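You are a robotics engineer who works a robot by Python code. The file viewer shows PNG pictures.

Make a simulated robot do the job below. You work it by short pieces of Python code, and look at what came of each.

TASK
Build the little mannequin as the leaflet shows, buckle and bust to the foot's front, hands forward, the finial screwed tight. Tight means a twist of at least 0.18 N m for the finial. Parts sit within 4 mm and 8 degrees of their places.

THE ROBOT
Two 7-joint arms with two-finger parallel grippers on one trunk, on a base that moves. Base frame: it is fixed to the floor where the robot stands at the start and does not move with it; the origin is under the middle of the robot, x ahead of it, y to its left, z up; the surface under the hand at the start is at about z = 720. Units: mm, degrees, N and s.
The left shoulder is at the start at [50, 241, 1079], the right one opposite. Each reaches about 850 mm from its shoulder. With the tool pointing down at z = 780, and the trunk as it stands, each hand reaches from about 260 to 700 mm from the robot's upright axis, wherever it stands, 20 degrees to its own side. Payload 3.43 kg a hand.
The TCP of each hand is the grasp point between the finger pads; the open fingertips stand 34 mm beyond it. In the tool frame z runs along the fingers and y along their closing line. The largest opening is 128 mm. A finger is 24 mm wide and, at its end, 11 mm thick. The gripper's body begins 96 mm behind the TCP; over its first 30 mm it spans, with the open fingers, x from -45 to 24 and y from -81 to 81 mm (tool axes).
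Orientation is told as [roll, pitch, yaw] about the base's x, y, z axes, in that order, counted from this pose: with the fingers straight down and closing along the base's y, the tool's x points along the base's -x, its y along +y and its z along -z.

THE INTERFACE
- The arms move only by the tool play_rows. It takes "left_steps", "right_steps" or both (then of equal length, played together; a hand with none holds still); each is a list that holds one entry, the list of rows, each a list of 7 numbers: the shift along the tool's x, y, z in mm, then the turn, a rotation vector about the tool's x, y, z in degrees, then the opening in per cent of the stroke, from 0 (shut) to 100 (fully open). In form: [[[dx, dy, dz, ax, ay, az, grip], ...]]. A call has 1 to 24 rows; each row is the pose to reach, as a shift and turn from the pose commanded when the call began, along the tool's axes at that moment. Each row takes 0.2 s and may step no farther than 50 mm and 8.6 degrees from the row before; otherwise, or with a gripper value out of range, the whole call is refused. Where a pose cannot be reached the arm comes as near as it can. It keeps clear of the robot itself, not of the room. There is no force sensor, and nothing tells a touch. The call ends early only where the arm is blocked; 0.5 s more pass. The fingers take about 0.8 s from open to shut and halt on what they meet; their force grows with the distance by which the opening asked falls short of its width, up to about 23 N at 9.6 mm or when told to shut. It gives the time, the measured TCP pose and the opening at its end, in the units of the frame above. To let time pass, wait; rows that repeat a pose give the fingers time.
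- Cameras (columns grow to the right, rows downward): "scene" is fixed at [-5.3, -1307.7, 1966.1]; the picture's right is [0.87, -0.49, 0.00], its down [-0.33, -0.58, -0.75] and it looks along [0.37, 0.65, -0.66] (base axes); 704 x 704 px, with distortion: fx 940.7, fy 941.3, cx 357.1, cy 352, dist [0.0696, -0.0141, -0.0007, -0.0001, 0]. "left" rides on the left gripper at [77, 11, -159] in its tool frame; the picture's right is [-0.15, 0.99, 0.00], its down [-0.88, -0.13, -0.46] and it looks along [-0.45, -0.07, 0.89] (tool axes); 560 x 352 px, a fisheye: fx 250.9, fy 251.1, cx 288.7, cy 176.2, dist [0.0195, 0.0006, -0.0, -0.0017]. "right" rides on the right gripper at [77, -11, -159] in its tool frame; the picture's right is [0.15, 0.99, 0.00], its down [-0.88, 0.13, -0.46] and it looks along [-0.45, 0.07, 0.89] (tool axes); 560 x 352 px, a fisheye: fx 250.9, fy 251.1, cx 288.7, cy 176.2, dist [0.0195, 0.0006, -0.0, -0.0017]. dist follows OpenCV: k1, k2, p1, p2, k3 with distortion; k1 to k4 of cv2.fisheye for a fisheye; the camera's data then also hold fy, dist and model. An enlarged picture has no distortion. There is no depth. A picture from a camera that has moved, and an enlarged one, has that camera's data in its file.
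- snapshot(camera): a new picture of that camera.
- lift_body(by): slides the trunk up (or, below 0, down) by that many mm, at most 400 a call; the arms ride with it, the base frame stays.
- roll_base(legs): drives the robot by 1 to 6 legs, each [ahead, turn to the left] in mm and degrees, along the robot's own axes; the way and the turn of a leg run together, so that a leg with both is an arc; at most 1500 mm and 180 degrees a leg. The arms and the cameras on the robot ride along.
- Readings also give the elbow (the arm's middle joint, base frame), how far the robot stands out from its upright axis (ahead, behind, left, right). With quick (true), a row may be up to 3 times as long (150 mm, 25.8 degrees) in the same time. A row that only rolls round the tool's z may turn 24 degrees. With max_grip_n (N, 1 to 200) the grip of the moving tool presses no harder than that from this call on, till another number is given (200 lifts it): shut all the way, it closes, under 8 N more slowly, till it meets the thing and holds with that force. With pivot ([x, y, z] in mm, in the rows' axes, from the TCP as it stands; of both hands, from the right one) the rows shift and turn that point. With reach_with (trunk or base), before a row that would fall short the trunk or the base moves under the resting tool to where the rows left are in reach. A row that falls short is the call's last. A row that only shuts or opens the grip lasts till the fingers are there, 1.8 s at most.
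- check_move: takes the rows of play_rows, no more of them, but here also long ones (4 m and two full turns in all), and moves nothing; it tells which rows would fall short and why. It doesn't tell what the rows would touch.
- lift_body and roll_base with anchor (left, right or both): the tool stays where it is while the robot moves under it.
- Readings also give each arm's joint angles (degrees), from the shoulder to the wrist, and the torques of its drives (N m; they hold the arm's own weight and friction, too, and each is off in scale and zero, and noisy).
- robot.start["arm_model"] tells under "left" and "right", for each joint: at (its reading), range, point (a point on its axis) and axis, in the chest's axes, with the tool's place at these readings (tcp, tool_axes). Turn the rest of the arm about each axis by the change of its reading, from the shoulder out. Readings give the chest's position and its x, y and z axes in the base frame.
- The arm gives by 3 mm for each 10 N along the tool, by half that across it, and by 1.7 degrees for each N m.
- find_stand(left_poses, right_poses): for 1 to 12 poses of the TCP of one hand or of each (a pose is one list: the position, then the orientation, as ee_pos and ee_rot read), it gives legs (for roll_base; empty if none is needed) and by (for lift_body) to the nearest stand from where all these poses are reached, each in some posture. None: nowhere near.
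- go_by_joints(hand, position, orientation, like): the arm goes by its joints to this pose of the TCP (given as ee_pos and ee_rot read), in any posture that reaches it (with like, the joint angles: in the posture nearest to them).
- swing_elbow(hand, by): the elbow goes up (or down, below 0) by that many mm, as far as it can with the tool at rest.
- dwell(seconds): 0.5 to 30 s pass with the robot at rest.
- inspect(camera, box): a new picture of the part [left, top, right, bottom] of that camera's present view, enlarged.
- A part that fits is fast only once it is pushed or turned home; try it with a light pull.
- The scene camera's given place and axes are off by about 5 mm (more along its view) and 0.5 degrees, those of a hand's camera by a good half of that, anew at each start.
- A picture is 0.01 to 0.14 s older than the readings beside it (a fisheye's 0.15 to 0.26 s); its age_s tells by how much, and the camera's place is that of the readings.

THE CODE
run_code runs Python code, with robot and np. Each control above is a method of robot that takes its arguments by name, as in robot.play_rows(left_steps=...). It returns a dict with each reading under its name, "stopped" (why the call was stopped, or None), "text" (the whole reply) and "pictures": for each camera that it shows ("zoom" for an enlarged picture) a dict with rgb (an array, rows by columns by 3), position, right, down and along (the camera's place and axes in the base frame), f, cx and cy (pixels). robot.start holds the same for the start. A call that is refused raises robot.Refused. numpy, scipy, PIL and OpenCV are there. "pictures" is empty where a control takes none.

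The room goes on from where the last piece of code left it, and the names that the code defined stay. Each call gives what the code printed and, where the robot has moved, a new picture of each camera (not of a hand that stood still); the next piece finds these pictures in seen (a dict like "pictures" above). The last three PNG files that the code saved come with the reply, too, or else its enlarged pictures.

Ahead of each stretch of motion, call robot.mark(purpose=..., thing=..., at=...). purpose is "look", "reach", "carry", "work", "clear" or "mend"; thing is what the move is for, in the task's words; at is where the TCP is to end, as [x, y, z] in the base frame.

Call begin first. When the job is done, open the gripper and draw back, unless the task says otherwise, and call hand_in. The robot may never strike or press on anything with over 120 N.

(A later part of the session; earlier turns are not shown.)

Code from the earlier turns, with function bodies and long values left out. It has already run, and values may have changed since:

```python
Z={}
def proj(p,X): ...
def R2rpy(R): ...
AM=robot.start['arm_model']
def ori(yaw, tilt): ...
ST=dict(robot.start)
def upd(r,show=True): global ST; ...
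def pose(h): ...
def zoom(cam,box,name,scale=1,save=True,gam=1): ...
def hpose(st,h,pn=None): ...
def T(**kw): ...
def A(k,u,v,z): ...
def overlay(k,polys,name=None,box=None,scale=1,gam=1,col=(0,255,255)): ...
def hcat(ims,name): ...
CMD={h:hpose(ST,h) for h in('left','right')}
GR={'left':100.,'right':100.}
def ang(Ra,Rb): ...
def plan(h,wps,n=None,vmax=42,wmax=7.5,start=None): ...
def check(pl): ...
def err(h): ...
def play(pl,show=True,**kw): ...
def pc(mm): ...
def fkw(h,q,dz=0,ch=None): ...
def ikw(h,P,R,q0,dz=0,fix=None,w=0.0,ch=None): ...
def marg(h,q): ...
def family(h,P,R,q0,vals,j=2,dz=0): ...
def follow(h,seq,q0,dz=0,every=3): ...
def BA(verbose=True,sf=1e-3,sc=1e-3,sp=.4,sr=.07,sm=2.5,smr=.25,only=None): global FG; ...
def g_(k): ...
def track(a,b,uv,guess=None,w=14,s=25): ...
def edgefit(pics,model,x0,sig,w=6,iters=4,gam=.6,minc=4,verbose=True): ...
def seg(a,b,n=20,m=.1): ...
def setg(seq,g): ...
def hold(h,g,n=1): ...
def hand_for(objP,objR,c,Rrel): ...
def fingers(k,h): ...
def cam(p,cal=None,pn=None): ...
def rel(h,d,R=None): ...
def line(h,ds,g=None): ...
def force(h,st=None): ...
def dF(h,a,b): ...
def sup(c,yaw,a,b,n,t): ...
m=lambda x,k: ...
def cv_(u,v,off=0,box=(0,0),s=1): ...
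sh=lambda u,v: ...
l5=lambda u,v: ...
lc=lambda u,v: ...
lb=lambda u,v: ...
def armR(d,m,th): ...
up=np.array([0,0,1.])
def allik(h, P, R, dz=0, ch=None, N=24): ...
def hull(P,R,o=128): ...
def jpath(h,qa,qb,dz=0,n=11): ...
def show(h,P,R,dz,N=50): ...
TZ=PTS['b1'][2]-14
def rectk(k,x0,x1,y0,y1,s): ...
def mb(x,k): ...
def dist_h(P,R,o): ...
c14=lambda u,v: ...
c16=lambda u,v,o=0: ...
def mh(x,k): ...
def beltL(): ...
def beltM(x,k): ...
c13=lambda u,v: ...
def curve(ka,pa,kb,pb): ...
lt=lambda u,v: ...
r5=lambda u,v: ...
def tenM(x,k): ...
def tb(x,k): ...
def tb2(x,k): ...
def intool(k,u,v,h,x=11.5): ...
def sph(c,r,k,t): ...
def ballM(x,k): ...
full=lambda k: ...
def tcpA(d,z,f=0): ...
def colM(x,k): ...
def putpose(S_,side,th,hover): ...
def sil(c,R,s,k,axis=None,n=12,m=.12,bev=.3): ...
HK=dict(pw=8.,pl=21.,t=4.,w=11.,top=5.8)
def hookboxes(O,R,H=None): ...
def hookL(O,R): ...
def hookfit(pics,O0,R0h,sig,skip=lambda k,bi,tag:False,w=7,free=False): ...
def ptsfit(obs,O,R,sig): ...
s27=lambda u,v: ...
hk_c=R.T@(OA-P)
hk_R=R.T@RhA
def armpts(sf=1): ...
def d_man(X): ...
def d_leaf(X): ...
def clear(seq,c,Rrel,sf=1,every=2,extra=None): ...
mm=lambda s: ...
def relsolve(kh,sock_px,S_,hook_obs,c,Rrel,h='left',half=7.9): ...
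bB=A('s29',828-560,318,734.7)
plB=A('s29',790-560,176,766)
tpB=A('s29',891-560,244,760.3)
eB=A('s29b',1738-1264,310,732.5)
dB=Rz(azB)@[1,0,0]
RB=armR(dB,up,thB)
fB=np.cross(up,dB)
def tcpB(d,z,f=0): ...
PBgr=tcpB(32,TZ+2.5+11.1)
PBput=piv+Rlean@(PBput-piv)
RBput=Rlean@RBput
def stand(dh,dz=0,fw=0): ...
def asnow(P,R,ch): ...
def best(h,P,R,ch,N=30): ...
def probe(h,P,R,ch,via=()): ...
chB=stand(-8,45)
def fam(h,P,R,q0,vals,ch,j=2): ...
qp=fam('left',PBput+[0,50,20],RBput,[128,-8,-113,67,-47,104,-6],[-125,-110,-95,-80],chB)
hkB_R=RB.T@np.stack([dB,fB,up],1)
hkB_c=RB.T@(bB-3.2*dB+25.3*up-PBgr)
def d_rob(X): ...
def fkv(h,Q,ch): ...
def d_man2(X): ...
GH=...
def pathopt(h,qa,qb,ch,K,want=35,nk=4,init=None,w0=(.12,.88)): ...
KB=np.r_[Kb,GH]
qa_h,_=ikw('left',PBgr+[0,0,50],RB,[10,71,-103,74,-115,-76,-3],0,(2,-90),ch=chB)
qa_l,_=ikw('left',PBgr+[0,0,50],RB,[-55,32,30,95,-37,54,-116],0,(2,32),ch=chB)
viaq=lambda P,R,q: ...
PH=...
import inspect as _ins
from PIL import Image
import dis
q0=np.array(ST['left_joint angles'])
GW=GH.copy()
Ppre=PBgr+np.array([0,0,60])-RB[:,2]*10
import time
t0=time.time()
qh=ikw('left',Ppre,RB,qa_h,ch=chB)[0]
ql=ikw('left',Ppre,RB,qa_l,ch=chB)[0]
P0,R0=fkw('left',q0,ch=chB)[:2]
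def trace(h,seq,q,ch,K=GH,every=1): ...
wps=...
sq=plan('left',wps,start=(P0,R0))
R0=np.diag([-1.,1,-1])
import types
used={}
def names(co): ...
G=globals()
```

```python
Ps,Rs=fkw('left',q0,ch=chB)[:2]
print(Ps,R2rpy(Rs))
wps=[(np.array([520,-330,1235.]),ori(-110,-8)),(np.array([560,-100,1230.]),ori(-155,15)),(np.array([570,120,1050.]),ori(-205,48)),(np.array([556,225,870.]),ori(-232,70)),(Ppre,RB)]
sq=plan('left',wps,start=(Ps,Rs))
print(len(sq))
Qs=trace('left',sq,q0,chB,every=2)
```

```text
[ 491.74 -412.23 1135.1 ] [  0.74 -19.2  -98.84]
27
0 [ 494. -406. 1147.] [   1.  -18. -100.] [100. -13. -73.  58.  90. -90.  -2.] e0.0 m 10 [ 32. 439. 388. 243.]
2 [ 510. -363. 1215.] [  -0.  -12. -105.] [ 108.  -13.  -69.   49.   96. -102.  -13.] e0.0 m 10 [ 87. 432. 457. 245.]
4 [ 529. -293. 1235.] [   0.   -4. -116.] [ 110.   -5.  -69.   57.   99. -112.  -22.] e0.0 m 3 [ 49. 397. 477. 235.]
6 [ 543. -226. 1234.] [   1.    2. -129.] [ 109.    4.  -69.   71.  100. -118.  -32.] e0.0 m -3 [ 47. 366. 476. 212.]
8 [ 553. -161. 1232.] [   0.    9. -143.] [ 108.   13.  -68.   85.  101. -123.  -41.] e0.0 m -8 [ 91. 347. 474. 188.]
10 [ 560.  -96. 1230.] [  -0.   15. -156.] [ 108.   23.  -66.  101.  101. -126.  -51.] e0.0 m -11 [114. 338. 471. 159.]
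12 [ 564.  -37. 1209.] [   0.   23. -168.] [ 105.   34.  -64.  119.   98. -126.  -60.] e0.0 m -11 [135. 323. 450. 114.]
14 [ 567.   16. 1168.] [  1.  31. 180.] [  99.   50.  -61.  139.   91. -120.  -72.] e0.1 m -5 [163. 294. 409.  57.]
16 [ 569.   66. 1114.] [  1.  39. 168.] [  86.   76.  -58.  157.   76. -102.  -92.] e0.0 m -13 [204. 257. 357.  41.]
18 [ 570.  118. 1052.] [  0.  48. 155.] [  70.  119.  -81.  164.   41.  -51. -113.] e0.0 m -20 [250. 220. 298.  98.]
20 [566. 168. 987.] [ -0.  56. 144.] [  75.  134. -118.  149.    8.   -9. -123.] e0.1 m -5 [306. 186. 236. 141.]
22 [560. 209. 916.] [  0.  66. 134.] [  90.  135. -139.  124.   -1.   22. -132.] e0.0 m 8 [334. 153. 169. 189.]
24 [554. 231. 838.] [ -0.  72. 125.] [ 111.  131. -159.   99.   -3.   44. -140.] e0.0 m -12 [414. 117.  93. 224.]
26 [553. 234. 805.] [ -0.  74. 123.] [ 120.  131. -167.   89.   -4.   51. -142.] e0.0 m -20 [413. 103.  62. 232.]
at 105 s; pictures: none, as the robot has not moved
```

```python
from scipy.spatial.transform import Rotation as _Rot
from scipy.interpolate import CubicSpline
from scipy.optimize import least_squares as _lsq
def fkall(h,Qa,ch):
    M=AM[h]; at=np.array(M['at']); pts=np.array(M['point']); ax=np.array(M['axis']); ax=ax/np.linalg.norm(ax,axis=1)[:,None]
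    n=len(Qa); Rc=np.tile(np.eye(3),(n,1,1)); tc=np.zeros((n,3)); J=[]
    for j in range(7):
        J.append(np.einsum('nij,j->ni',Rc,pts[j])+tc)
        Rj=_Rot.from_rotvec(np.radians(Qa[:,j]-at[j])[:,None]*ax[j]).as_matrix()
        tj=pts[j]-Rj@pts[j]
        tc=tc+np.einsum('nij,nj->ni',Rc,tj); Rc=Rc@Rj
    Pp=np.einsum('nij,j->ni',Rc,np.array(M['tcp']))+tc
    Rr_=Rc@np.array(M['tool_axes']).T
    c,Cm=ch
    return Pp@Cm.T+c, Cm@Rr_, np.stack(J,1)@Cm.T+c
Pq,Rq,Jq=fkall('left',q0[None],chB); print(Pq,Ps,R2rpy(Rq[0]),Jq[0].round())
Pq,Rq,Jq=fkall('left',q0[None],stand(0,0)); print(Pq,Jq[0].round())
def popt(h,qa,qb,ch,K,init,want=(70,70,35,60),ends=(0.12,0.9),n=40,wl=1.0,floor=None,verbose=True,mq=10):
    rg=np.array(AM[h]['range']); nk=len(init); tk=np.linspace(0,1,nk+2); ts=np.linspace(0,1,n)
    B=CubicSpline(tk,np.eye(nk+2),bc_type='natural')(ts)
    wt=np.clip(np.minimum(ts/ends[0],(1-ts)/(1-ends[1])),0,1)
    def parts(x):
        Qa=B@np.vstack([qa,x.reshape(nk,7),qb]); Pp,Rr_,J=fkall(h,Qa,ch)
        Xg=Pp[:,None]+np.einsum('nij,kj->nki',Rr_,K[:,:3])
        fa=np.stack([J[:,3]*(1-s)+J[:,5]*s for s in (0,.25,.5,.75,1)],1)
        Xa=np.concatenate([Xg,fa],1); rad=np.r_[K[:,3],[60,50,45,45,50]]
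        F=Xa.reshape(-1,3); sh=Xa.shape[:2]
        dm=(d_man2(F).reshape(sh)-rad).min(1); dl=(d_leaf(F).reshape(sh)-rad).min(1)
        dt=(Xa[:,:,2]-TZ-rad).min(1); dr=(d_rob(Xg.reshape(-1,3)).reshape(Xg.shape[:2])-K[:,3]).min(1)
        return Qa,Pp,Rr_,J,np.stack([dm,dl,dt,dr],1)
    def res(x):
        Qa,Pp,Rr_,J,D=parts(x)
        out=[np.diff(Pp,axis=0).ravel()*0.15*wl,np.diff(Qa,axis=0).ravel()*0.5,np.diff(Pp,2,axis=0).ravel()*0.4]
        out.append((np.maximum(0,np.array(want)-D)*wt[:,None]).ravel()*0.5)
        out.append((np.maximum(0,mq-np.minimum(Qa-rg[:,0],rg[:,1]-Qa))*wt[:,None]).ravel()*3)
        if floor: out.append(np.maximum(0,floor(Pp)-Pp[:,2])*wt*0.5)
        return np.concatenate(out)
    s=_lsq(res,np.ravel(init),max_nfev=60,x_scale=10.,diff_step=1e-4)
    Qa,Pp,Rr_,J,D=parts(s.x)
    if verbose:
        print('cost %.0f len %.0f turn %.0f'%(s.cost,np.linalg.norm(np.diff(Pp,axis=0),axis=1).sum(),sum(ang(Rr_[i],Rr_[i+1]) for i in range(n-1))))
        for i in list(range(0,n,3)): print(Pp[i].round(),Rr_[i][:,2].round(2),Qa[i].round(),'m',round(marg(h,Qa[i])),D[i].round(),'el',J[i,3].round())
    return Qa,Pp,Rr_
flo=lambda P: np.interp(P[:,1],[-500,-330,-150,0,150,230],[1130,1210,1210,1100,900,780])
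ini=np.array([q0+(qh-q0)*s for s in (.2,.4,.6,.8)]); ini[:,0]+=[25,35,35,25]
GP3=popt('left',q0,qh,chB,GW,ini,floor=flo)
ini=np.array([q0+(ql-q0)*s for s in (.2,.4,.6,.8)]); ini[:,0]+=[25,45,55,35]
GP4=popt('left',q0,ql,chB,GW,ini,floor=flo)
```

```text
[[ 491.74 -412.23 1135.1 ]] [ 491.74 -412.23 1135.1 ] [  0.74 -19.2  -98.84] [[ 263.   98. 1224.]
 [ 291.  156. 1224.]
 [ 363.  100. 1237.]
 [ 520.  -48. 1272.]
 [ 527. -141. 1300.]
 [ 501. -335. 1358.]
 [ 499. -353. 1306.]]
[[ 540.06 -360.08 1090.1 ]] [[ 243.  113. 1179.]
 [ 262.  175. 1179.]
 [ 342.  129. 1192.]
 [ 518.    5. 1227.]
 [ 538.  -87. 1255.]
 [ 538. -282. 1313.]
 [ 539. -300. 1261.]]
cost 597 len 1003 turn 228
[ 492. -412. 1135.] [-0.04 -0.33 -0.94] [ 98. -13. -74.  59.  89. -87.  -1.] m 10 [ 28. 380. 376. 243.] el [ 520.  -48. 1272.]
[ 535. -386. 1185.] [ 0.12 -0.46 -0.88] [ 98.  -3. -68.  73.  79. -88.  -1.] m 20 [ 67. 356. 417. 240.] el [ 552.   -5. 1275.]
[ 581. -350. 1228.] [ 0.32 -0.56 -0.77] [ 97.   6. -63.  87.  67. -89.  -0.] m 26 [ 74. 333. 452. 214.] el [ 575.   39. 1268.]
[ 630. -305. 1248.] [ 0.55 -0.58 -0.61] [ 92.  14. -61. 100.  51. -91.   0.] m 24 [ 70. 304. 466. 188.] el [ 591.   79. 1246.]
[ 674. -254. 1244.] [ 0.76 -0.51 -0.41] [ 85.  21. -62. 112.  31. -94.   1.] m 21 [ 79. 271. 429. 168.] el [ 598.  115. 1208.]
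[ 704. -196. 1227.] [ 0.9  -0.38 -0.21] [ 76.  27. -65. 121.   9. -97.   1.] m 18 [ 74. 239. 384. 152.] el [ 595.  153. 1163.]
[ 722. -134. 1199.] [ 0.97 -0.24 -0.03] [ 66.  35. -68. 127. -13. -98.   1.] m 17 [ 69. 190. 341. 141.] el [ 581.  198. 1121.]
[ 728.  -71. 1160.] [ 0.98 -0.13  0.13] [ 55.  43. -73. 129. -33. -96.   0.] m 15 [ 85. 151. 310. 129.] el [ 555.  251. 1090.]
[ 723.  -12. 1110.] [ 0.96 -0.09  0.26] [ 44.  52. -77. 127. -52. -93.  -0.] m 17 [126. 113. 274. 110.] el [ 521.  307. 1079.]
[ 706.   43. 1050.] [ 0.92 -0.17  0.34] [ 33.  62. -82. 122. -68. -90.  -1.] m 22 [169.  89. 195.  96.] el [ 485.  358. 1090.]
[676.  91. 986.] [ 0.88 -0.36  0.32] [ 23.  71. -87. 115. -83. -86.  -2.] m 29 [241.  79. 136. 122.] el [ 456.  396. 1115.]
[638. 134. 924.] [ 0.8  -0.57  0.19] [ 15.  78. -89. 107. -97. -81.  -2.] m 34 [279.  79. 105. 171.] el [ 438.  417. 1141.]
[597. 177. 863.] [ 0.68 -0.73 -0.02] [   8.   81.  -90.   98. -109.  -76.   -3.] m 39 [281.  82.  87. 184.] el [ 428.  427. 1158.]
[553. 234. 805.] [ 0.52 -0.81 -0.28] [   2.   84.  -90.   89. -121.  -70.   -3.] m 43 [403.  88.  62. 221.] el [ 423.  432. 1171.]
cost 667 len 988 turn 268
[ 492. -412. 1135.] [-0.04 -0.33 -0.94] [ 98. -13. -74.  59.  89. -87.  -1.] m 10 [ 28. 380. 376. 243.] el [ 520.  -48. 1272.]
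[ 536. -408. 1174.] [-0.08 -0.6  -0.79] [ 90.  -0. -63.  72.  83. -78. -10.] m 23 [ 69. 320. 412. 273.] el [ 563.    8. 1235.]
[ 586. -383. 1215.] [-0.03 -0.83 -0.56] [ 81.  11. -53.  86.  76. -68. -19.] m 34 [ 75. 268. 406. 280.] el [ 586.   66. 1186.]
[ 627. -343. 1238.] [ 0.06 -0.96 -0.28] [ 67.  19. -43.  98.  68. -56. -27.] m 42 [ 70. 233. 342. 266.] el [ 582.  119. 1122.]
[ 655. -291. 1241.] [ 0.19 -0.98 -0.01] [ 50.  24. -33. 109.  58. -42. -34.] m 35 [ 73. 224. 272. 240.] el [ 549.  165. 1052.]
[ 677. -227. 1230.] [ 0.35 -0.91  0.22] [ 32.  27. -24. 117.  48. -27. -42.] m 27 [ 73. 201. 216. 210.] el [495. 206. 995.]
[ 692. -159. 1209.] [ 0.48 -0.79  0.39] [ 16.  27. -17. 122.  36. -11. -50.] m 22 [ 69. 177. 182. 187.] el [435. 239. 961.]
[ 697.  -94. 1177.] [ 0.56 -0.66  0.49] [  2.  27. -10. 122.  24.   4. -59.] m 22 [100. 165. 167. 171.] el [376. 267. 946.]
[ 692.  -33. 1130.] [ 0.6  -0.6   0.53] [-11.  26.  -3. 119.  12.  18. -68.] m 25 [164. 165. 166. 163.] el [319. 291. 945.]
[ 676.   24. 1071.] [ 0.62 -0.61  0.49] [-22.  25.   6. 115.   0.  30. -77.] m 29 [213. 130. 178. 167.] el [268. 315. 957.]
[ 652.   77. 1004.] [ 0.62 -0.69  0.38] [-32.  25.  15. 110. -12.  40. -86.] m 34 [224. 112. 141. 181.] el [227. 334. 977.]
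[624. 126. 936.] [ 0.61 -0.77  0.19] [-39.  24.  22. 103. -24.  49. -95.] m 27 [270.  98. 117. 176.] el [201. 348. 996.]
[593. 176. 869.] [ 0.58 -0.81 -0.04] [ -44.   24.   28.   96.  -36.   56. -104.] m 22 [281.  88.  92. 195.] el [ 186.  356. 1010.]
[553. 234. 805.] [ 0.52 -0.81 -0.28] [ -47.   24.   34.   89.  -49.   63. -113.] m 19 [403.  88.  62. 221.] el [ 177.  362. 1021.]
at 105 s; pictures: none, as the robot has not moved
```

```python
robot.mark(purpose='clear',thing='left arm of the mannequin (arm A)',at=[492,-412,1135])
upd(robot.lift_body(by=45))
upd(robot.roll_base(legs=[[0,-8]]))
print(ST['robot x, y, heading'],ST['chest position'],ST['chest axes'])
for h in ('left','right'): print(pose(h))
```

```text
left [540.8, -359.8, 1134.6] [0.8, -19.1, -90.8] open 82.0 q [98.8, -12.7, -74.2, 58.5, 89.9, -87.1, -1.1] tq [14.55, 0.28, 4.2, -1.16, 0.03, 0.35, -0.03]
right [464.6, -568.9, 876.1] [0.0, -0.4, 179.5] open 48.4 q [80.7, 65.4, -97.5, 89.7, -93.9, 74.3, 8.3] tq [11.89, 1.33, 9.01, 0.23, 0.08, 0.07, 0.0]
t 106.0 base [138.7, -35.1, -17.2] chest [143.7, -39.7, 1222.7]
left [493.0, -410.9, 1134.7] [0.8, -19.3, -98.7] open 82.0 q [98.8, -12.6, -74.2, 58.7, 89.9, -87.1, -1.0] tq [14.75, 0.77, 4.33, -0.18, -0.07, 0.47, -0.02]
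right [387.4, -608.7, 876.2] [0.0, -0.3, 171.7] open 48.4 q [80.7, 65.5, -97.4, 89.7, -93.9, 74.4, 8.3] tq [11.59, 1.22, 8.93, 0.29, -0.02, -0.08, -0.02]
t 107.3 base [144.4, -39.4, -24.9] chest [141.7, -39.1, 1222.5]
[144.4, -39.4, -24.9] [141.7, -39.1, 1222.5] [[0.9057, -0.4239, 0.0001], [0.4239, 0.9057, 0.0002], [-0.0002, -0.0001, 1.0]]
(array([ 493. , -410.9, 1134.7]), array([[ 0.14,  0.99, -0.04],
       [ 0.93, -0.15, -0.33],
       [-0.33,  0.01, -0.94]]))
(array([ 387.4, -608.7,  876.2]), array([[ 0.99, -0.14, -0.01],
       [-0.14, -0.99,  0.  ],
       [-0.01, -0.  , -1.  ]]))
at 107 s; pictures: scene, right, left
```

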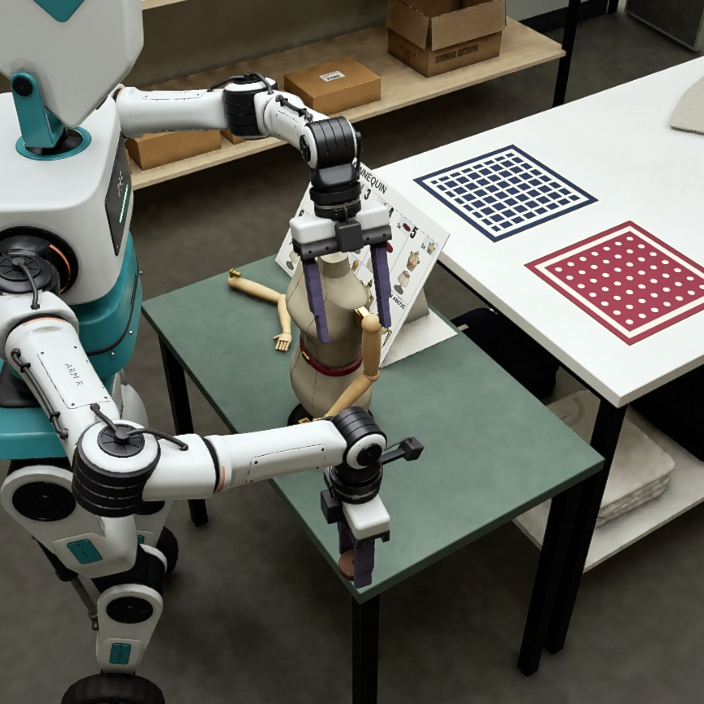

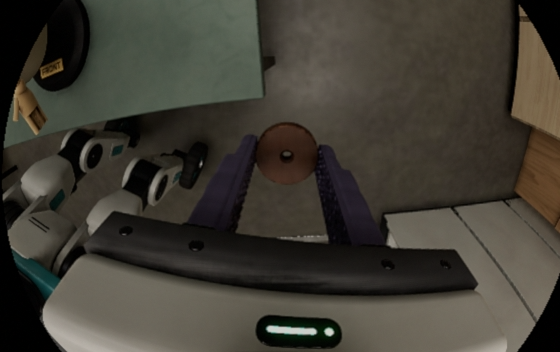

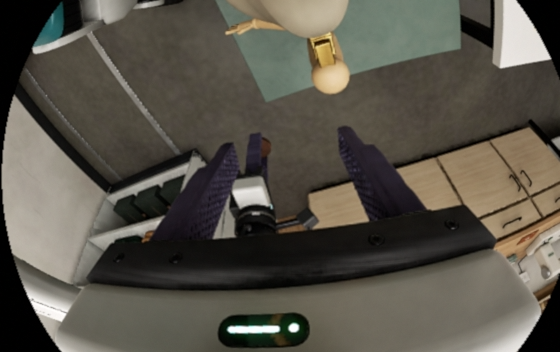

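```python
for h in ('left','right'): CMD[h]=pose(h)
chN=(np.array(ST['chest position']),np.array(ST['chest axes']).T); print(chN[1],chB[1])
from scipy.spatial.transform import Slerp
def resample(Pp,Rr_,vmax=44,wmax=7.8,ease=(2,2),n=None):
    d=np.array([max(np.linalg.norm(Pp[i+1]-Pp[i])/vmax,ang(Rr_[i],Rr_[i+1])/wmax) for i in range(len(Pp)-1)])
    s=np.r_[0,np.cumsum(d+1e-6)]
    N=n or int(np.ceil(s[-1]+0.5*(ease[0]+ease[1])))
    w=np.ones(N)
    for i in range(ease[0]): w[i]=(i+1)/(ease[0]+1)
    for i in range(ease[1]): w[-1-i]=(i+1)/(ease[1]+1)
    u=np.cumsum(w)/w.sum()*s[-1]; u[-1]=s[-1]
    Sl=Slerp(s,_Rot.from_matrix(Rr_))
    return [(np.array([np.interp(x,s,Pp[:,k]) for k in range(3)]),Sl(x).as_matrix()) for x in u]
print(sq[0])
qn=np.array(ST['left_joint angles'])
GP3=popt('left',qn,qh,chB,GW,np.array([GP3[0][i] for i in (8,16,23,31)]),floor=flo,verbose=False)
Pp,Rr_=GP3[1].copy(),GP3[2]
Pp+=np.linspace(1,0,len(Pp))[:,None]*(CMD['left'][0]-Pp[0])
sq=resample(Pp,Rr_); print(len(sq))
gs=np.interp(np.arange(len(sq)),[0,8,16],[GR['left'],GR['left'],pc(50)])
sq=[(a,b,g) for (a,b),g in zip(sq,gs)]
Qs=trace('left',sq,qn,chB,every=3)
print(check({'left':sq[:24]}))
```

```text
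[[ 0.91  0.42 -0.  ]
 [-0.42  0.91 -0.  ]
 [ 0.    0.    1.  ]] [[ 0.91  0.43  0.  ]
 [-0.43  0.91  0.  ]
 [ 0.    0.    1.  ]]
(array([ 494.45, -405.74, 1146.83]), array([[ 0.16,  0.99, -0.04],
       [ 0.94, -0.16, -0.31],
       [-0.31,  0.01, -0.95]]), 64.0625)
31
0 [ 502. -406. 1145.] [   3.  -20. -100.] [ 99. -10. -74.  62.  89. -86.  -1.] e0.0 m 13 [ 31. 431. 385. 245.]
3 [ 572. -357. 1217.] [  24.  -28. -108.] [104.   7. -74.  83.  79. -81.   2.] e0.0 m 30 [ 81. 394. 449. 224.]
6 [ 643. -290. 1246.] [  49.  -27. -112.] [107.  21. -79. 103.  60. -79.  10.] e0.0 m 36 [ 96. 342. 475. 187.]
9 [ 696. -212. 1230.] [  70.  -21. -109.] [106.  31. -90. 118.  34. -86.  21.] e0.0 m 26 [ 74. 260. 463. 159.]
12 [ 724. -113. 1187.] [  89.  -15. -102.] [ 101.   38. -108.  129.    4. -101.   29.] e0.0 m 14 [ 70. 192. 385. 136.]
15 [ 725.  -20. 1118.] [103.   1. -95.] [  95.   43. -132.  128.  -24. -115.   28.] e0.0 m 0 [119. 136. 291. 112.]
18 [ 705.   45. 1046.] [111.  23. -93.] [  89.   44. -153.  123.  -41. -121.   21.] e0.0 m -6 [171. 102. 195.  95.]
21 [673.  96. 978.] [115.  46. -95.] [  83.   43. -171.  115.  -52. -125.   14.] e0.0 m -24 [250.  93. 134. 126.]
24 [632. 142. 912.] [ 112.   67. -107.] [  75.   40. -185.  106.  -60. -126.    6.] e0.0 m -38 [289.  93. 103. 170.]
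27 [586. 191. 846.] [  54.   81. -175.] [  66.   39. -196.   95.  -64. -123.   -1.] e0.0 m -49 [309.  97.  81. 195.]
30 [553. 234. 805.] [ -0.  74. 123.] [  59.   38. -202.   89.  -65. -120.   -6.] e0.0 m -55 [413. 103.  62. 232.]
24 rows: every row is in reach
{'stopped': None, 'text': 'every row is in reach', 'every row is in reach': '', 'pictures': {}}
at 107 s; pictures: scene
```

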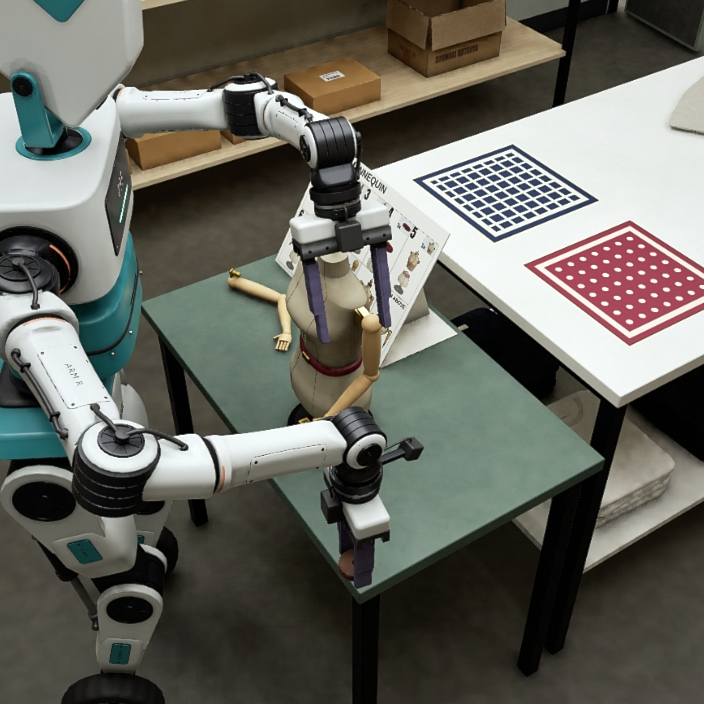

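```python
sub=sq[1::2]+[sq[-1]]
rr=check({'left':sub})
if 'every row is in reach' in rr['text']:
    robot.mark(purpose='reach',thing='second arm (arm B)',at=list(np.round(Ppre)))
    play({'left':sq})
    print(ST['left_elbow'],err('left'))
```

```text
16 rows: every row is in reach
left [553.7, 235.3, 805.6] [1.1, 73.8, 123.7] open 50.3 q [35.4, 83.5, -126.7, 89.2, -117.0, -72.7, -4.5] tq [3.38, 7.08, 0.89, -0.6, -0.13, -1.25, 0.04]
t 115.2 base [144.4, -39.4, -24.9] chest [143.0, -40.3, 1221.7]
left meas-cmd [1.1 1.2 0.5] [-0.    0.36 -0.29]
[438.7, 426.1, 1173.4] (array([1.1, 1.2, 0.5]), array([-0.  ,  0.36, -0.29]))
at 115 s; pictures: scene, left
```

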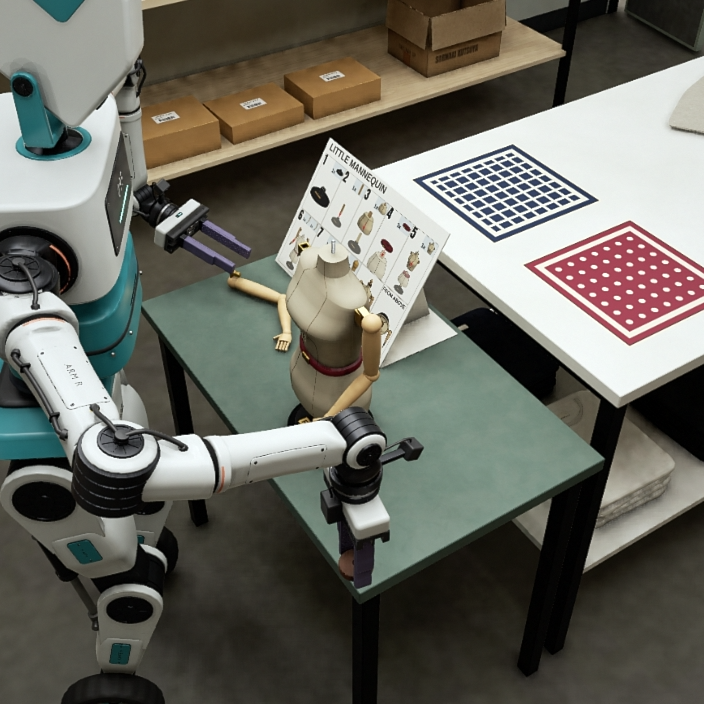

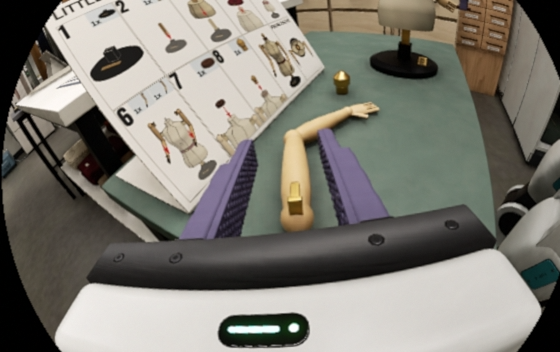

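```python
upd(robot.dwell(seconds=0.5),False)
zoom('left',[250,120,345,240],'b1L',save=False)
zoom('left',[320,55,365,105],'b1F',save=False)
zoom('scene',[215,255,305,355],'b1S',save=False)
print([ (k,Z[k]['rgb'].shape) for k in ('b1L','b1F','b1S')])
print(bB,eB,plB,tpB,dB,fB); print(hkB_c,hkB_R); print(HK)
ims=[]
for k in ('b1L','b1S'):
    Image.fromarray(Z[k]['rgb']).save(k+'.png')
    print(k,[np.round(proj(cam(k),p),1) for p in (bB,eB,plB,tpB)])
Image.fromarray(Z['b1F']['rgb']).save('b1F.png')
print(hookL(np.zeros(3),np.eye(3)))
```

```text
[('b1L', (560, 560, 3)), ('b1F', (560, 560, 3)), ('b1S', (704, 704, 3))]
[557.93 225.82 734.7 ] [622.66 125.89 732.5 ] [554.82 229.27 766.  ] [565.15 208.71 760.3 ] [ 0.54 -0.84  0.  ] [ 0.84  0.54 -0.  ]
[16.14  0.   -7.75] [[ 0.28 -0.    0.96]
 [-0.   -1.    0.  ]
 [ 0.96 -0.   -0.28]]
{'pw': 8.0, 'pl': 21.0, 't': 4.0, 'w': 11.3, 'top': 5.8}
b1L [array([[285.9, 445.8]]), array([[254.8, 105.2]]), array([[272.7, 358.9]]), array([[281.2, 288.9]])]
b1S [array([[175.1, 191.1]]), array([[509.4, 310. ]]), array([[152.3, 105.9]]), array([[212.9, 146.7]])]
[array([[ 0., -4., -4.],
       [18., -4., -4.],
       [18.,  4., -4.],
       [ 0.,  4., -4.],
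       [ 0., -4., -4.]]), array([[ 0., -4.,  4.],
       [18., -4.,  4.],
       [18.,  4.,  4.],
       [ 0.,  4.,  4.],
       [ 0., -4.,  4.]]), array([[ 0., -4., -4.],
       [ 0., -4.,  4.]]), array([[ 0.,  4., -4.],
       [ 0.,  4.,  4.]]), array([[18., -4., -4.],
       [18., -4.,  4.]]), array([[18.,  4., -4.],
       [18.,  4.,  4.]]), array([[ -4.  ,  -5.65, -10.  ],
       [  0.  ,  -5.65, -10.  ],
       [  0.  ,   5.65, -10.  ],
       [ -4.  ,   5.65, -10.  ],
       [ -4.  ,  -5.65, -10.  ]]), array([[-4.  , -5.65,  5.8 ],
       [ 0.  , -5.65,  5.8 ],
       [ 0.  ,  5.65,  5.8 ],
       [-4.  ,  5.65,  5.8 ],
       [-4.  , -5.65,  5.8 ]]), array([[ -4.  ,  -5.65, -10.  ],
       [ -4.  ,  -5.65,   5.8 ]]), array([[ -4.  ,   5.65, -10.  ],
       [ -4.  ,   5.65,   5.8 ]]), array([[  0.  ,  -5.65, -10.  ],
       [  0.  ,  -5.65,   5.8 ]]), array([[  0.  ,   5.65, -10.  ],
       [  0.  ,   5.65,   5.8 ]]), array([[20.9, -2.8, -2.8],
       [21. , -2.8, -2.8],
       [21. ,  2.8, -2.8],
       [20.9,  2.8, -2.8],
       [20.9, -2.8, -2.8]]), array([[20.9, -2.8,  2.8],
       [21. , -2.8,  2.8],
       [21. ,  2.8,  2.8],
       [20.9,  2.8,  2.8],
       [20.9, -2.8,  2.8]]), array([[20.9, -2.8, -2.8],
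       [20.9, -2.8,  2.8]]), array([[20.9,  2.8, -2.8],
       [20.9,  2.8,  2.8]]), array([[21. , -2.8, -2.8],
       [21. , -2.8,  2.8]]), array([[21. ,  2.8, -2.8],
       [21. ,  2.8,  2.8]])]
at 116 s; pictures: scene, b1L.png, b1S.png, b1F.png
```

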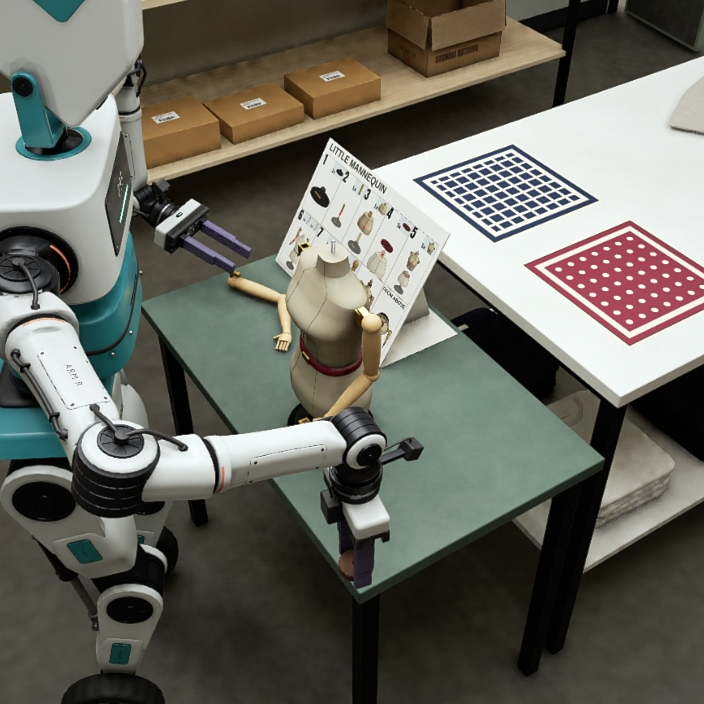

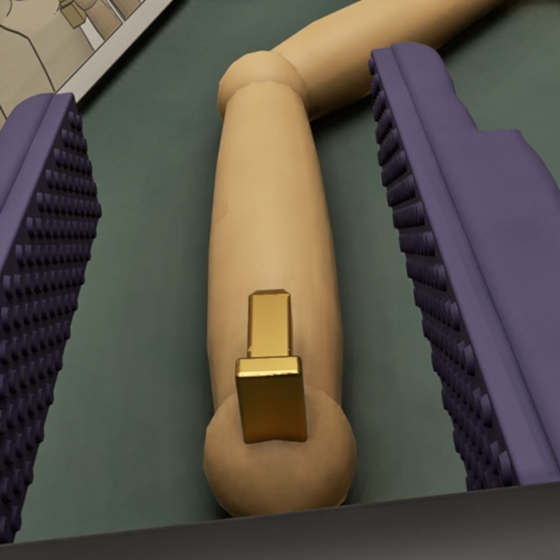

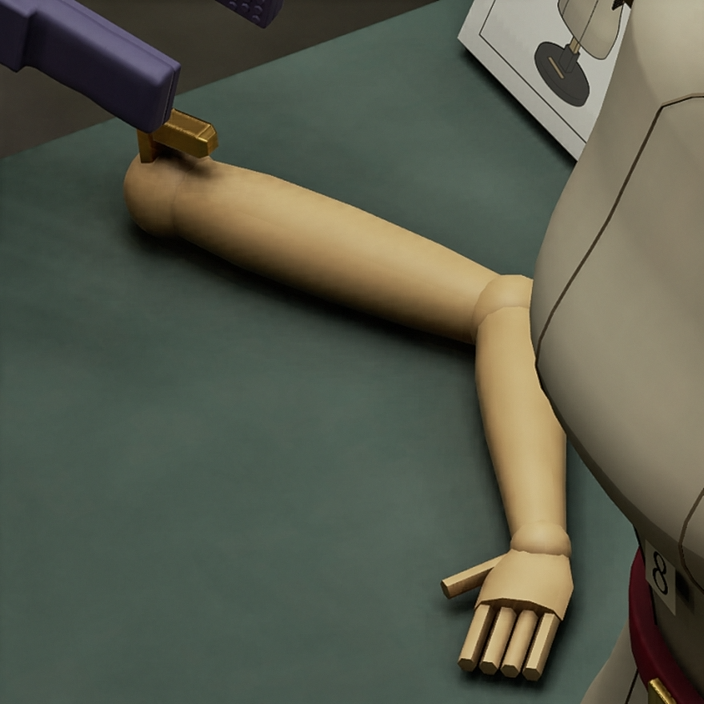

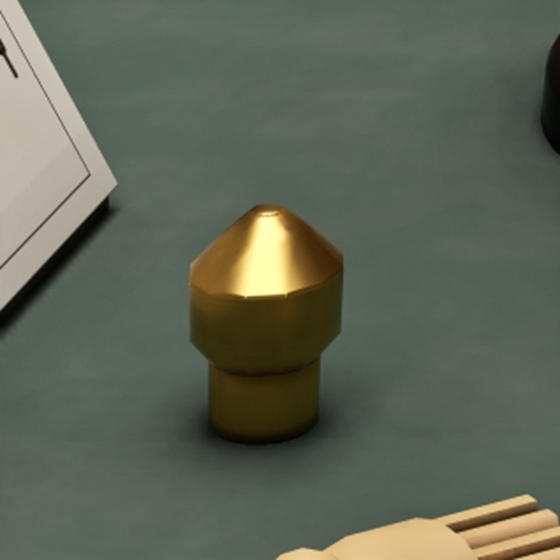

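```python
Ow=PBgr+RB@hkB_c; Rw=RB@hkB_R; print(Ow,Rw)
print('ball',A('b1L',280,462,734.7),'elbow',A('b1L',262,94,732.5))
print('T ball',T(b1L=(280,462),b1S=(172,190)))
print('T elbow',T(b1L=(262,94),b1S=(510,312)))
for nm,px in dict(pbL=(236,377),pbR=(302,374),tipL=(249,294),tipR=(290,293)).items(): print(nm,A('b1L',*px,766 if nm[0]=='p' else 764.2))
i1=overlay('b1L',hookL(Ow,Rw),None,[180,260,380,520],3)
i2=overlay('b1S',hookL(Ow,Rw),None,[110,80,240,250],4.6)
hcat([i1,i2],'o')
print(hpose(ST,'left')[0], CMD['left'][0])
```

```text
[556.19 228.5  760.  ] [[ 0.54  0.84  0.  ]
 [-0.84  0.54  0.  ]
 [-0.   -0.    1.  ]]
ball [557.1  229.76 734.7 ] elbow [623.36 120.58 732.5 ]
T ball (array([558. , 228.7, 733. ]), [0.1, 0.1])
T elbow (array([621.7, 122.8, 734.3]), [0.2, 0.2])
pbL [558.74 235.56 766.  ]
pbR [548.4  230.27 766.  ]
tipL [567.95 215.49 764.2 ]
tipR [560.8  212.22 764.2 ]
[553.8 235.2 805.6] [552.6  234.06 805.11]
at 116 s; pictures: o.png
```

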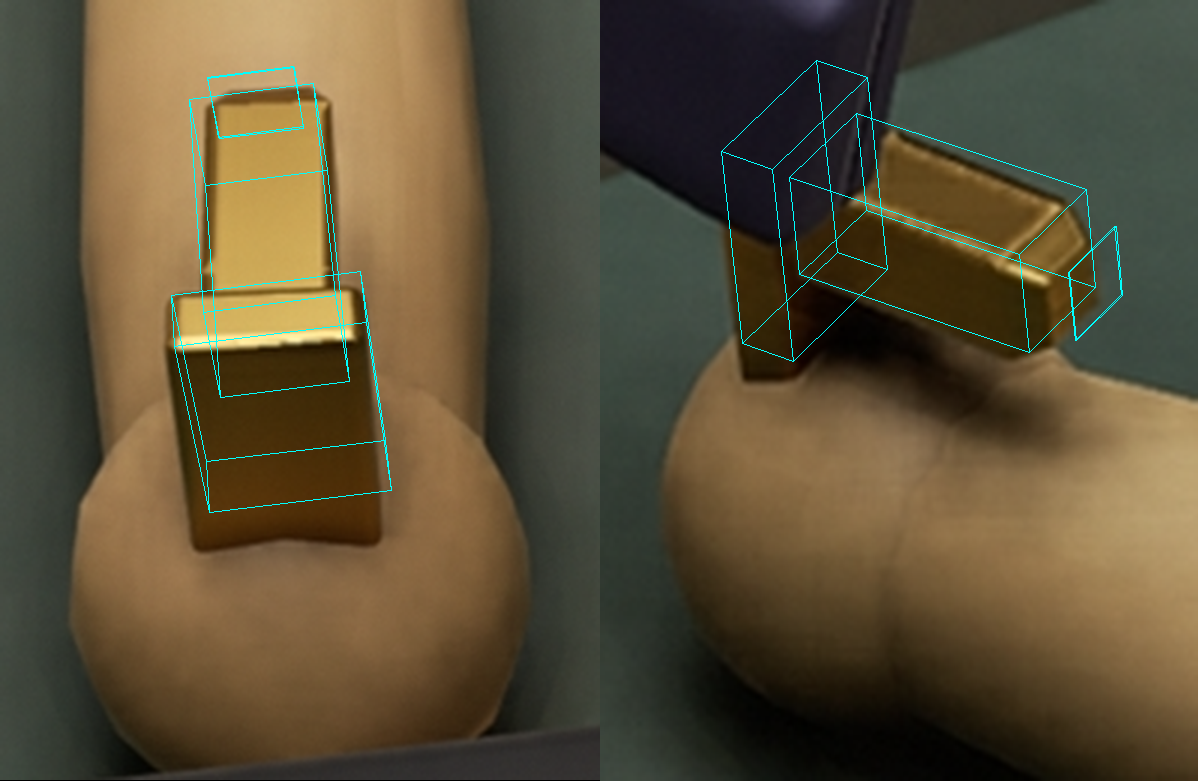

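```python
def hfit(obs,O_,R_,sig=(5,5,5,8,4,8),bias=None):
    def mod(x): return O_+x[:3], R_@_Rot.from_rotvec(np.radians(x[3:6])).as_matrix()
    def rs(x):
        o,Rm=mod(x); out=[]
        for k,L,px,w in obs:
            out+=list((np.ravel(proj(cam(k),o+Rm@np.array(L,float)))-px)*w)
        return np.r_[out,x[:6]/np.array(sig)]
    s=_lsq(rs,np.zeros(6)); print('dx',s.x.round(2),'res',rs(s.x)[:-6].round(1))
    return mod(s.x)
ob_=[('b1L',(-4,5.65,5.8),(236,376.7),1),('b1L',(-4,-5.65,5.8),(301.7,373.3),1),('b1L',(0,5.65,5.8),(236.7,359),.5),('b1L',(0,-5.65,5.8),(299.3,356),.5),
     ('b1L',(18,4,4),(248.3,294.3),1),('b1L',(18,-4,4),(290.7,293.3),1),
     ('b1S',(18,4,4),(210.4,123.5),.4),('b1S',(18,-4,4),(197.6,138.3),.4),('b1S',(18,-4,-4),(199.1,158.3),.4)]
Ow2,Rw2=hfit(ob_,Ow,Rw); print(Ow2,Rw2,np.degrees(np.arctan2(Rw2[1,0],Rw2[0,0])))
i1=overlay('b1L',hookL(Ow2,Rw2),None,[180,260,380,520],3)
i2=overlay('b1S',hookL(Ow2,Rw2),None,[110,80,240,250],4.6)
hcat([i1,i2],'o')
bB2=np.array([557.7,229.0,734.4]); eB2=np.array([622.3,122.2,733.]); d_=eB2-bB2; print(np.degrees(np.arctan2(d_[1],d_[0])))
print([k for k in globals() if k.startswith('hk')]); print(hkA_c if 'hkA_c' in globals() else None)
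```

```text
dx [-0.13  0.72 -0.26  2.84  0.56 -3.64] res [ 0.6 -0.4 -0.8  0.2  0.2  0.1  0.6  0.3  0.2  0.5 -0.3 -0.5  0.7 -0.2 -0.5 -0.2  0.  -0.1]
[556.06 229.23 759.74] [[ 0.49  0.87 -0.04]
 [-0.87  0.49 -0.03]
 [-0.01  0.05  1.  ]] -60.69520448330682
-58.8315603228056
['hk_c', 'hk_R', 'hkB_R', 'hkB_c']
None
at 116 s; pictures: o.png
```

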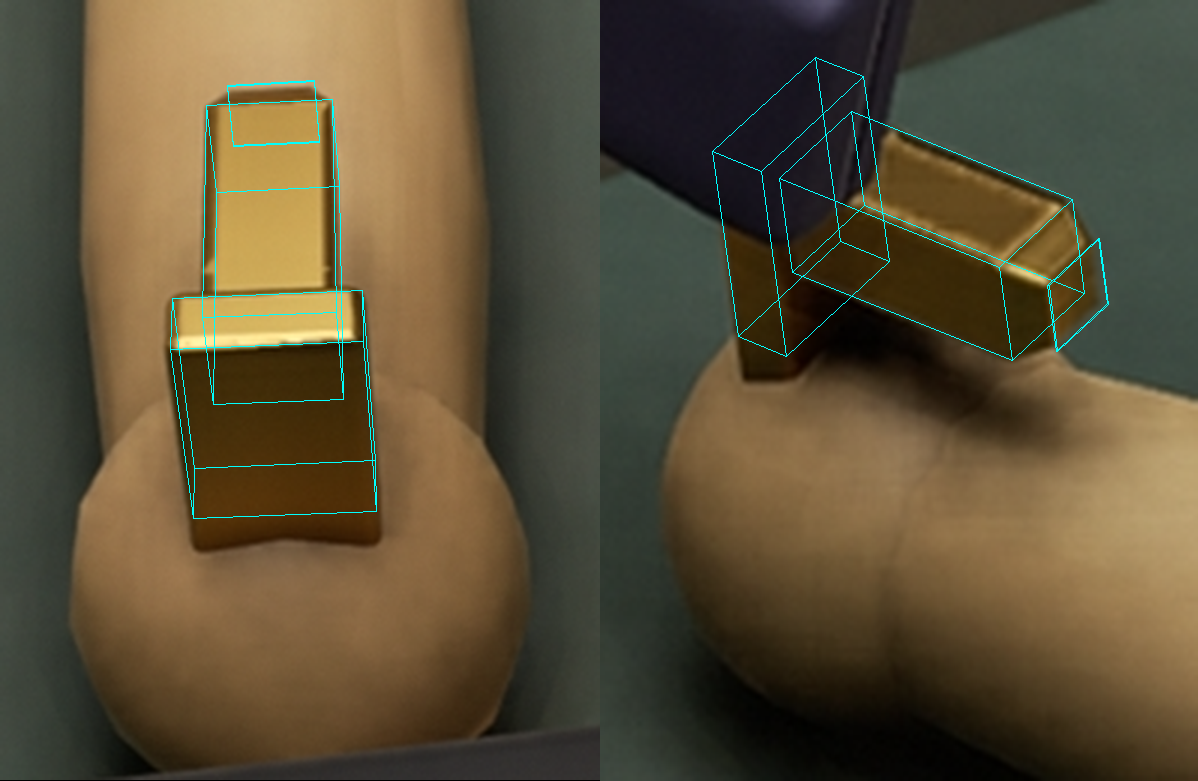

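```python
bB=bB2.copy(); eB=eB2.copy(); az=np.radians(-58.8); dB=np.array([np.cos(az),np.sin(az),0]); fB=np.array([-dB[1],dB[0],0])
RB=armR(dB,up,16); PBgr=tcpB(32,TZ+13.6); print(PBgr,R2rpy(RB))
hkB_c=RB.T@(Ow2-PBgr); hkB_R=RB.T@Rw2; print(hkB_c,hkB_R,hk_c,hk_R)
print(KB)
qn=np.array(ST['left_joint angles'])
Plift=PBgr+[0,0,55]
ql0=ikw('left',Plift,RB,qn,ch=chB)[0]
Pend=PBput+[0,45,20]
qe=ikw('left',Pend,RBput,qp[1],ch=chB)[0]; print(ql0,qe)
ini=np.array([PH[0][i] for i in (7,14,21,28)])
CP=popt('left',ql0,qe,chB,KB,ini,want=(45,50,35,50))
```

```text
[557.6  229.17 742.35] [ -0.   74.  121.2]
[16.49  1.28 -5.6 ] [[ 0.26  0.06  0.96]
 [ 0.03 -1.    0.05]
 [ 0.96  0.02 -0.27]] [13.97 -1.   -7.51] [[ 0.33 -0.05  0.94]
 [-0.01 -1.   -0.05]
 [ 0.94  0.   -0.33]]
[[  -7.06    0.      2.03   15.  ]
 [   3.13    0.     37.59   15.  ]
 [  15.54    0.     80.85   14.  ]
 [  26.84    0.    120.26   13.  ]
 [  35.66   41.    151.02   12.  ]
 [  44.48   82.    181.78    9.  ]
 [  46.41  103.    188.51   13.  ]
 [  48.89  124.    197.16   12.  ]
 [  39.52  108.    164.48    4.  ]
 [  15.59    0.     -9.67    7.  ]
 [  18.9     0.      1.87    5.  ]
 [  21.38    0.     10.52    5.  ]
 [ -12.    -33.     34.      3.  ]
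 [ -12.     33.     34.      3.  ]
 [  12.    -33.     34.      3.  ]
 [  12.     33.     34.      3.  ]
 [   0.    -25.    -30.     14.  ]
 [   0.     25.    -30.     14.  ]
 [ -33.    -70.   -108.     14.  ]
 [ -33.      0.   -108.     14.  ]
 [ -33.     70.   -108.     14.  ]
 [  12.    -70.   -108.     14.  ]
 [  12.      0.   -108.     14.  ]
 [  12.     70.   -108.     14.  ]
 [  85.     11.   -170.     28.  ]
 [   0.      0.   -170.     50.  ]
 [   0.      0.   -236.     55.  ]]
[  35.08   80.7  -126.72   86.01 -117.02  -73.47   -3.93] [ 125.81   12.68 -109.93   90.84  -52.73  100.95    6.42]
cost 285 len 538 turn 121
[558. 229. 797.] [ 0.5  -0.82 -0.28] [  35.   81. -127.   86. -117.  -73.   -4.] m 20 [209.  80.  54. 212.] el [ 445.  419. 1163.]
[572. 195. 798.] [ 0.52 -0.78 -0.36] [  42.   84. -127.   96. -114.  -60.   -4.] m 20 [179.  60.  48. 204.] el [ 443.  424. 1180.]
[580. 158. 805.] [ 0.49 -0.75 -0.44] [  49.   87. -126.  105. -110.  -45.   -4.] m 21 [148.  52.  43. 179.] el [ 438.  428. 1193.]
[587. 123. 814.] [ 0.44 -0.73 -0.53] [  57.   89. -125.  113. -106.  -29.   -4.] m 22 [119.  50.  40. 161.] el [ 433.  432. 1202.]
[594.  93. 827.] [ 0.34 -0.7  -0.62] [  66.   90. -124.  118. -100.  -11.   -4.] m 23 [ 90.  54.  36. 155.] el [ 433.  432. 1206.]
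[595.  65. 843.] [ 0.22 -0.67 -0.71] [  75.   88. -122.  120.  -95.    7.   -4.] m 24 [ 62.  67.  35. 156.] el [ 442.  427. 1207.]
[593.  39. 863.] [ 0.07 -0.61 -0.79] [  83.   84. -120.  121.  -89.   24.   -4.] m 23 [ 44.  90.  38. 160.] el [ 465.  413. 1208.]
[589.  15. 889.] [-0.07 -0.51 -0.85] [  91.   77. -119.  119.  -83.   40.   -4.] m 25 [ 56. 117.  47. 168.] el [ 498.  388. 1216.]
[584.  -9. 923.] [-0.17 -0.38 -0.91] [  98.   67. -117.  117.  -77.   53.   -3.] m 27 [ 83. 147.  63. 175.] el [ 533.  350. 1234.]
[576. -32. 962.] [-0.23 -0.22 -0.95] [ 104.   56. -115.  113.  -71.   65.   -1.] m 31 [ 46. 172.  86. 157.] el [ 562.  303. 1262.]
[ 567.  -55. 1004.] [-0.24 -0.06 -0.97] [ 110.   45. -113.  109.  -65.   75.    1.] m 34 [ 55. 205. 113. 134.] el [ 578.  249. 1296.]
[ 559.  -78. 1048.] [-0.19  0.09 -0.98] [ 115.   34. -112.  104.  -60.   84.    3.] m 31 [ 75. 232. 141. 123.] el [ 580.  195. 1332.]
[ 550. -100. 1093.] [-0.11  0.23 -0.97] [ 121.   23. -111.   97.  -56.   93.    5.] m 22 [ 51. 255. 171. 121.] el [ 566.  143. 1366.]
[ 533. -122. 1139.] [-0.01  0.35 -0.94] [ 126.   13. -110.   91.  -53.  101.    6.] m 14 [ 43. 282. 205. 120.] el [ 541.   94. 1397.]
at 116 s; pictures: none, as the robot has not moved
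```

```python
cq=resample(CP[1],CP[2],vmax=30,wmax=6.0); print(len(cq))
test=[(PBgr,RB,GR['left']),(Plift,RB,0)]+[(a,b,0) for a,b in cq[1::2]]+[(cq[-1][0],cq[-1][1],0),(PBput,RBput,0),(PBput-[0,0,32],RBput,0)]
rr=check({'left':test})
if 'every row is in reach' in rr['text']:
    robot.mark(purpose='reach',thing='second arm (arm B)',at=list(np.round(PBgr)))
    sq=plan('left',[(PBgr+[0,0,22],RB,pc(46)),(PBgr,RB,pc(42))],n=6)
    S0=dict(ST)
    play({'left':sq})
    print(dF('left',S0,ST))
```

```text
23
16 rows: every row is in reach
left [558.6, 229.5, 742.1] [1.1, 73.6, 122.0] open 42.1 q [28.4, 69.5, -125.8, 72.8, -111.5, -78.5, -2.6] tq [3.62, 7.94, 0.47, -0.13, -0.04, -1.33, 0.02]
t 117.6 base [144.4, -39.4, -24.9] chest [143.0, -40.3, 1221.7]
left meas-cmd [ 1.   0.3 -0.2] [ 0.18  0.47 -0.26]
[-0.1 -0.2 -0. ]
at 118 s; pictures: scene, left
```

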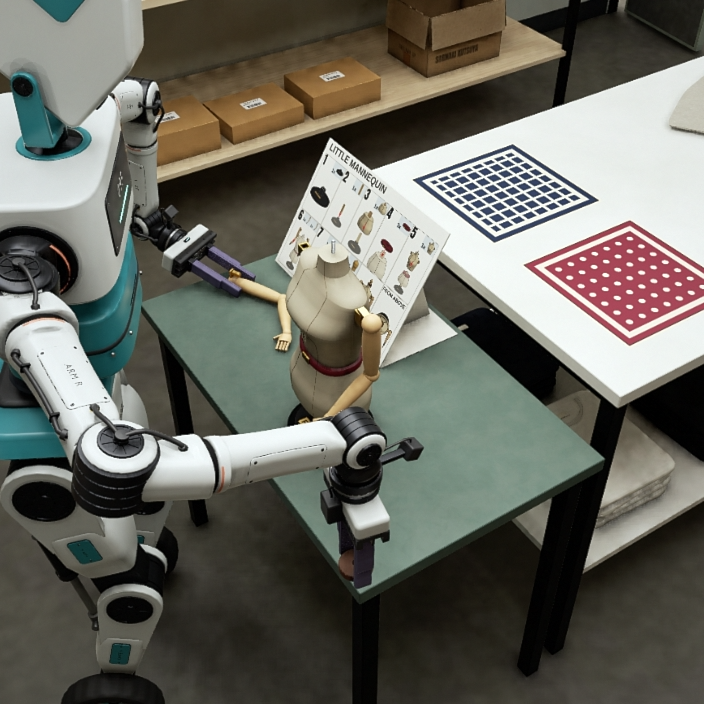

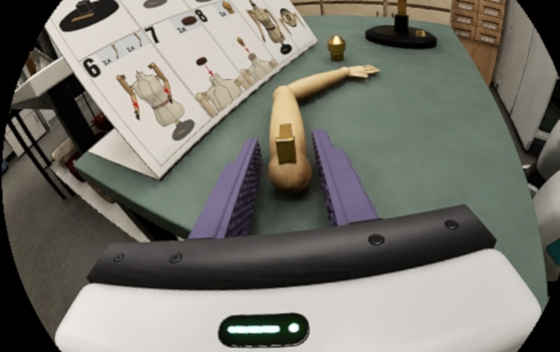

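```python
zoom('left',[315,25,358,68],'b2F',save=False)
robot.mark(purpose='reach',thing='second arm (arm B)',at=list(np.round(PBgr)))
play({'left':hold('left',0,1)})
print(ST['left_opening'])
if 25<ST['left_opening']<32:
    robot.mark(purpose='carry',thing='second arm (arm B)',at=list(np.round(PBput)))
    play({'left':[(PBgr+[0,0,z],RB,0) for z in (8,22,40,55)]})
zoom('left',[245,105,335,205],'b3L',save=False)
Image.fromarray(Z['b3L']['rgb']).save('b3L.png')
```

```text
left [558.6, 229.5, 742.2] [1.1, 73.6, 121.9] open 28.4 q [28.5, 69.5, -125.8, 72.8, -111.6, -78.5, -2.6] tq [3.07, 7.86, 0.44, -0.88, 0.04, -1.28, -0.04]
t 118.6 base [144.4, -39.4, -24.9] chest [143.0, -40.3, 1221.7]
left meas-cmd [ 1.   0.3 -0.1] [ 0.18  0.47 -0.36]
28.4
left [556.9, 230.8, 798.6] [-0.1, 73.8, 121.0] open 28.4 q [31.2, 81.7, -121.6, 86.5, -118.5, -72.2, -3.4] tq [2.41, 7.41, 1.11, -0.12, 0.02, -1.73, -0.1]
t 120.5 base [144.4, -39.4, -24.9] chest [143.0, -40.3, 1221.4]
left meas-cmd [-0.7  1.6  1.3] [ 0.19  0.08 -0.1 ]
at 121 s; pictures: scene, left, b3L.png
```

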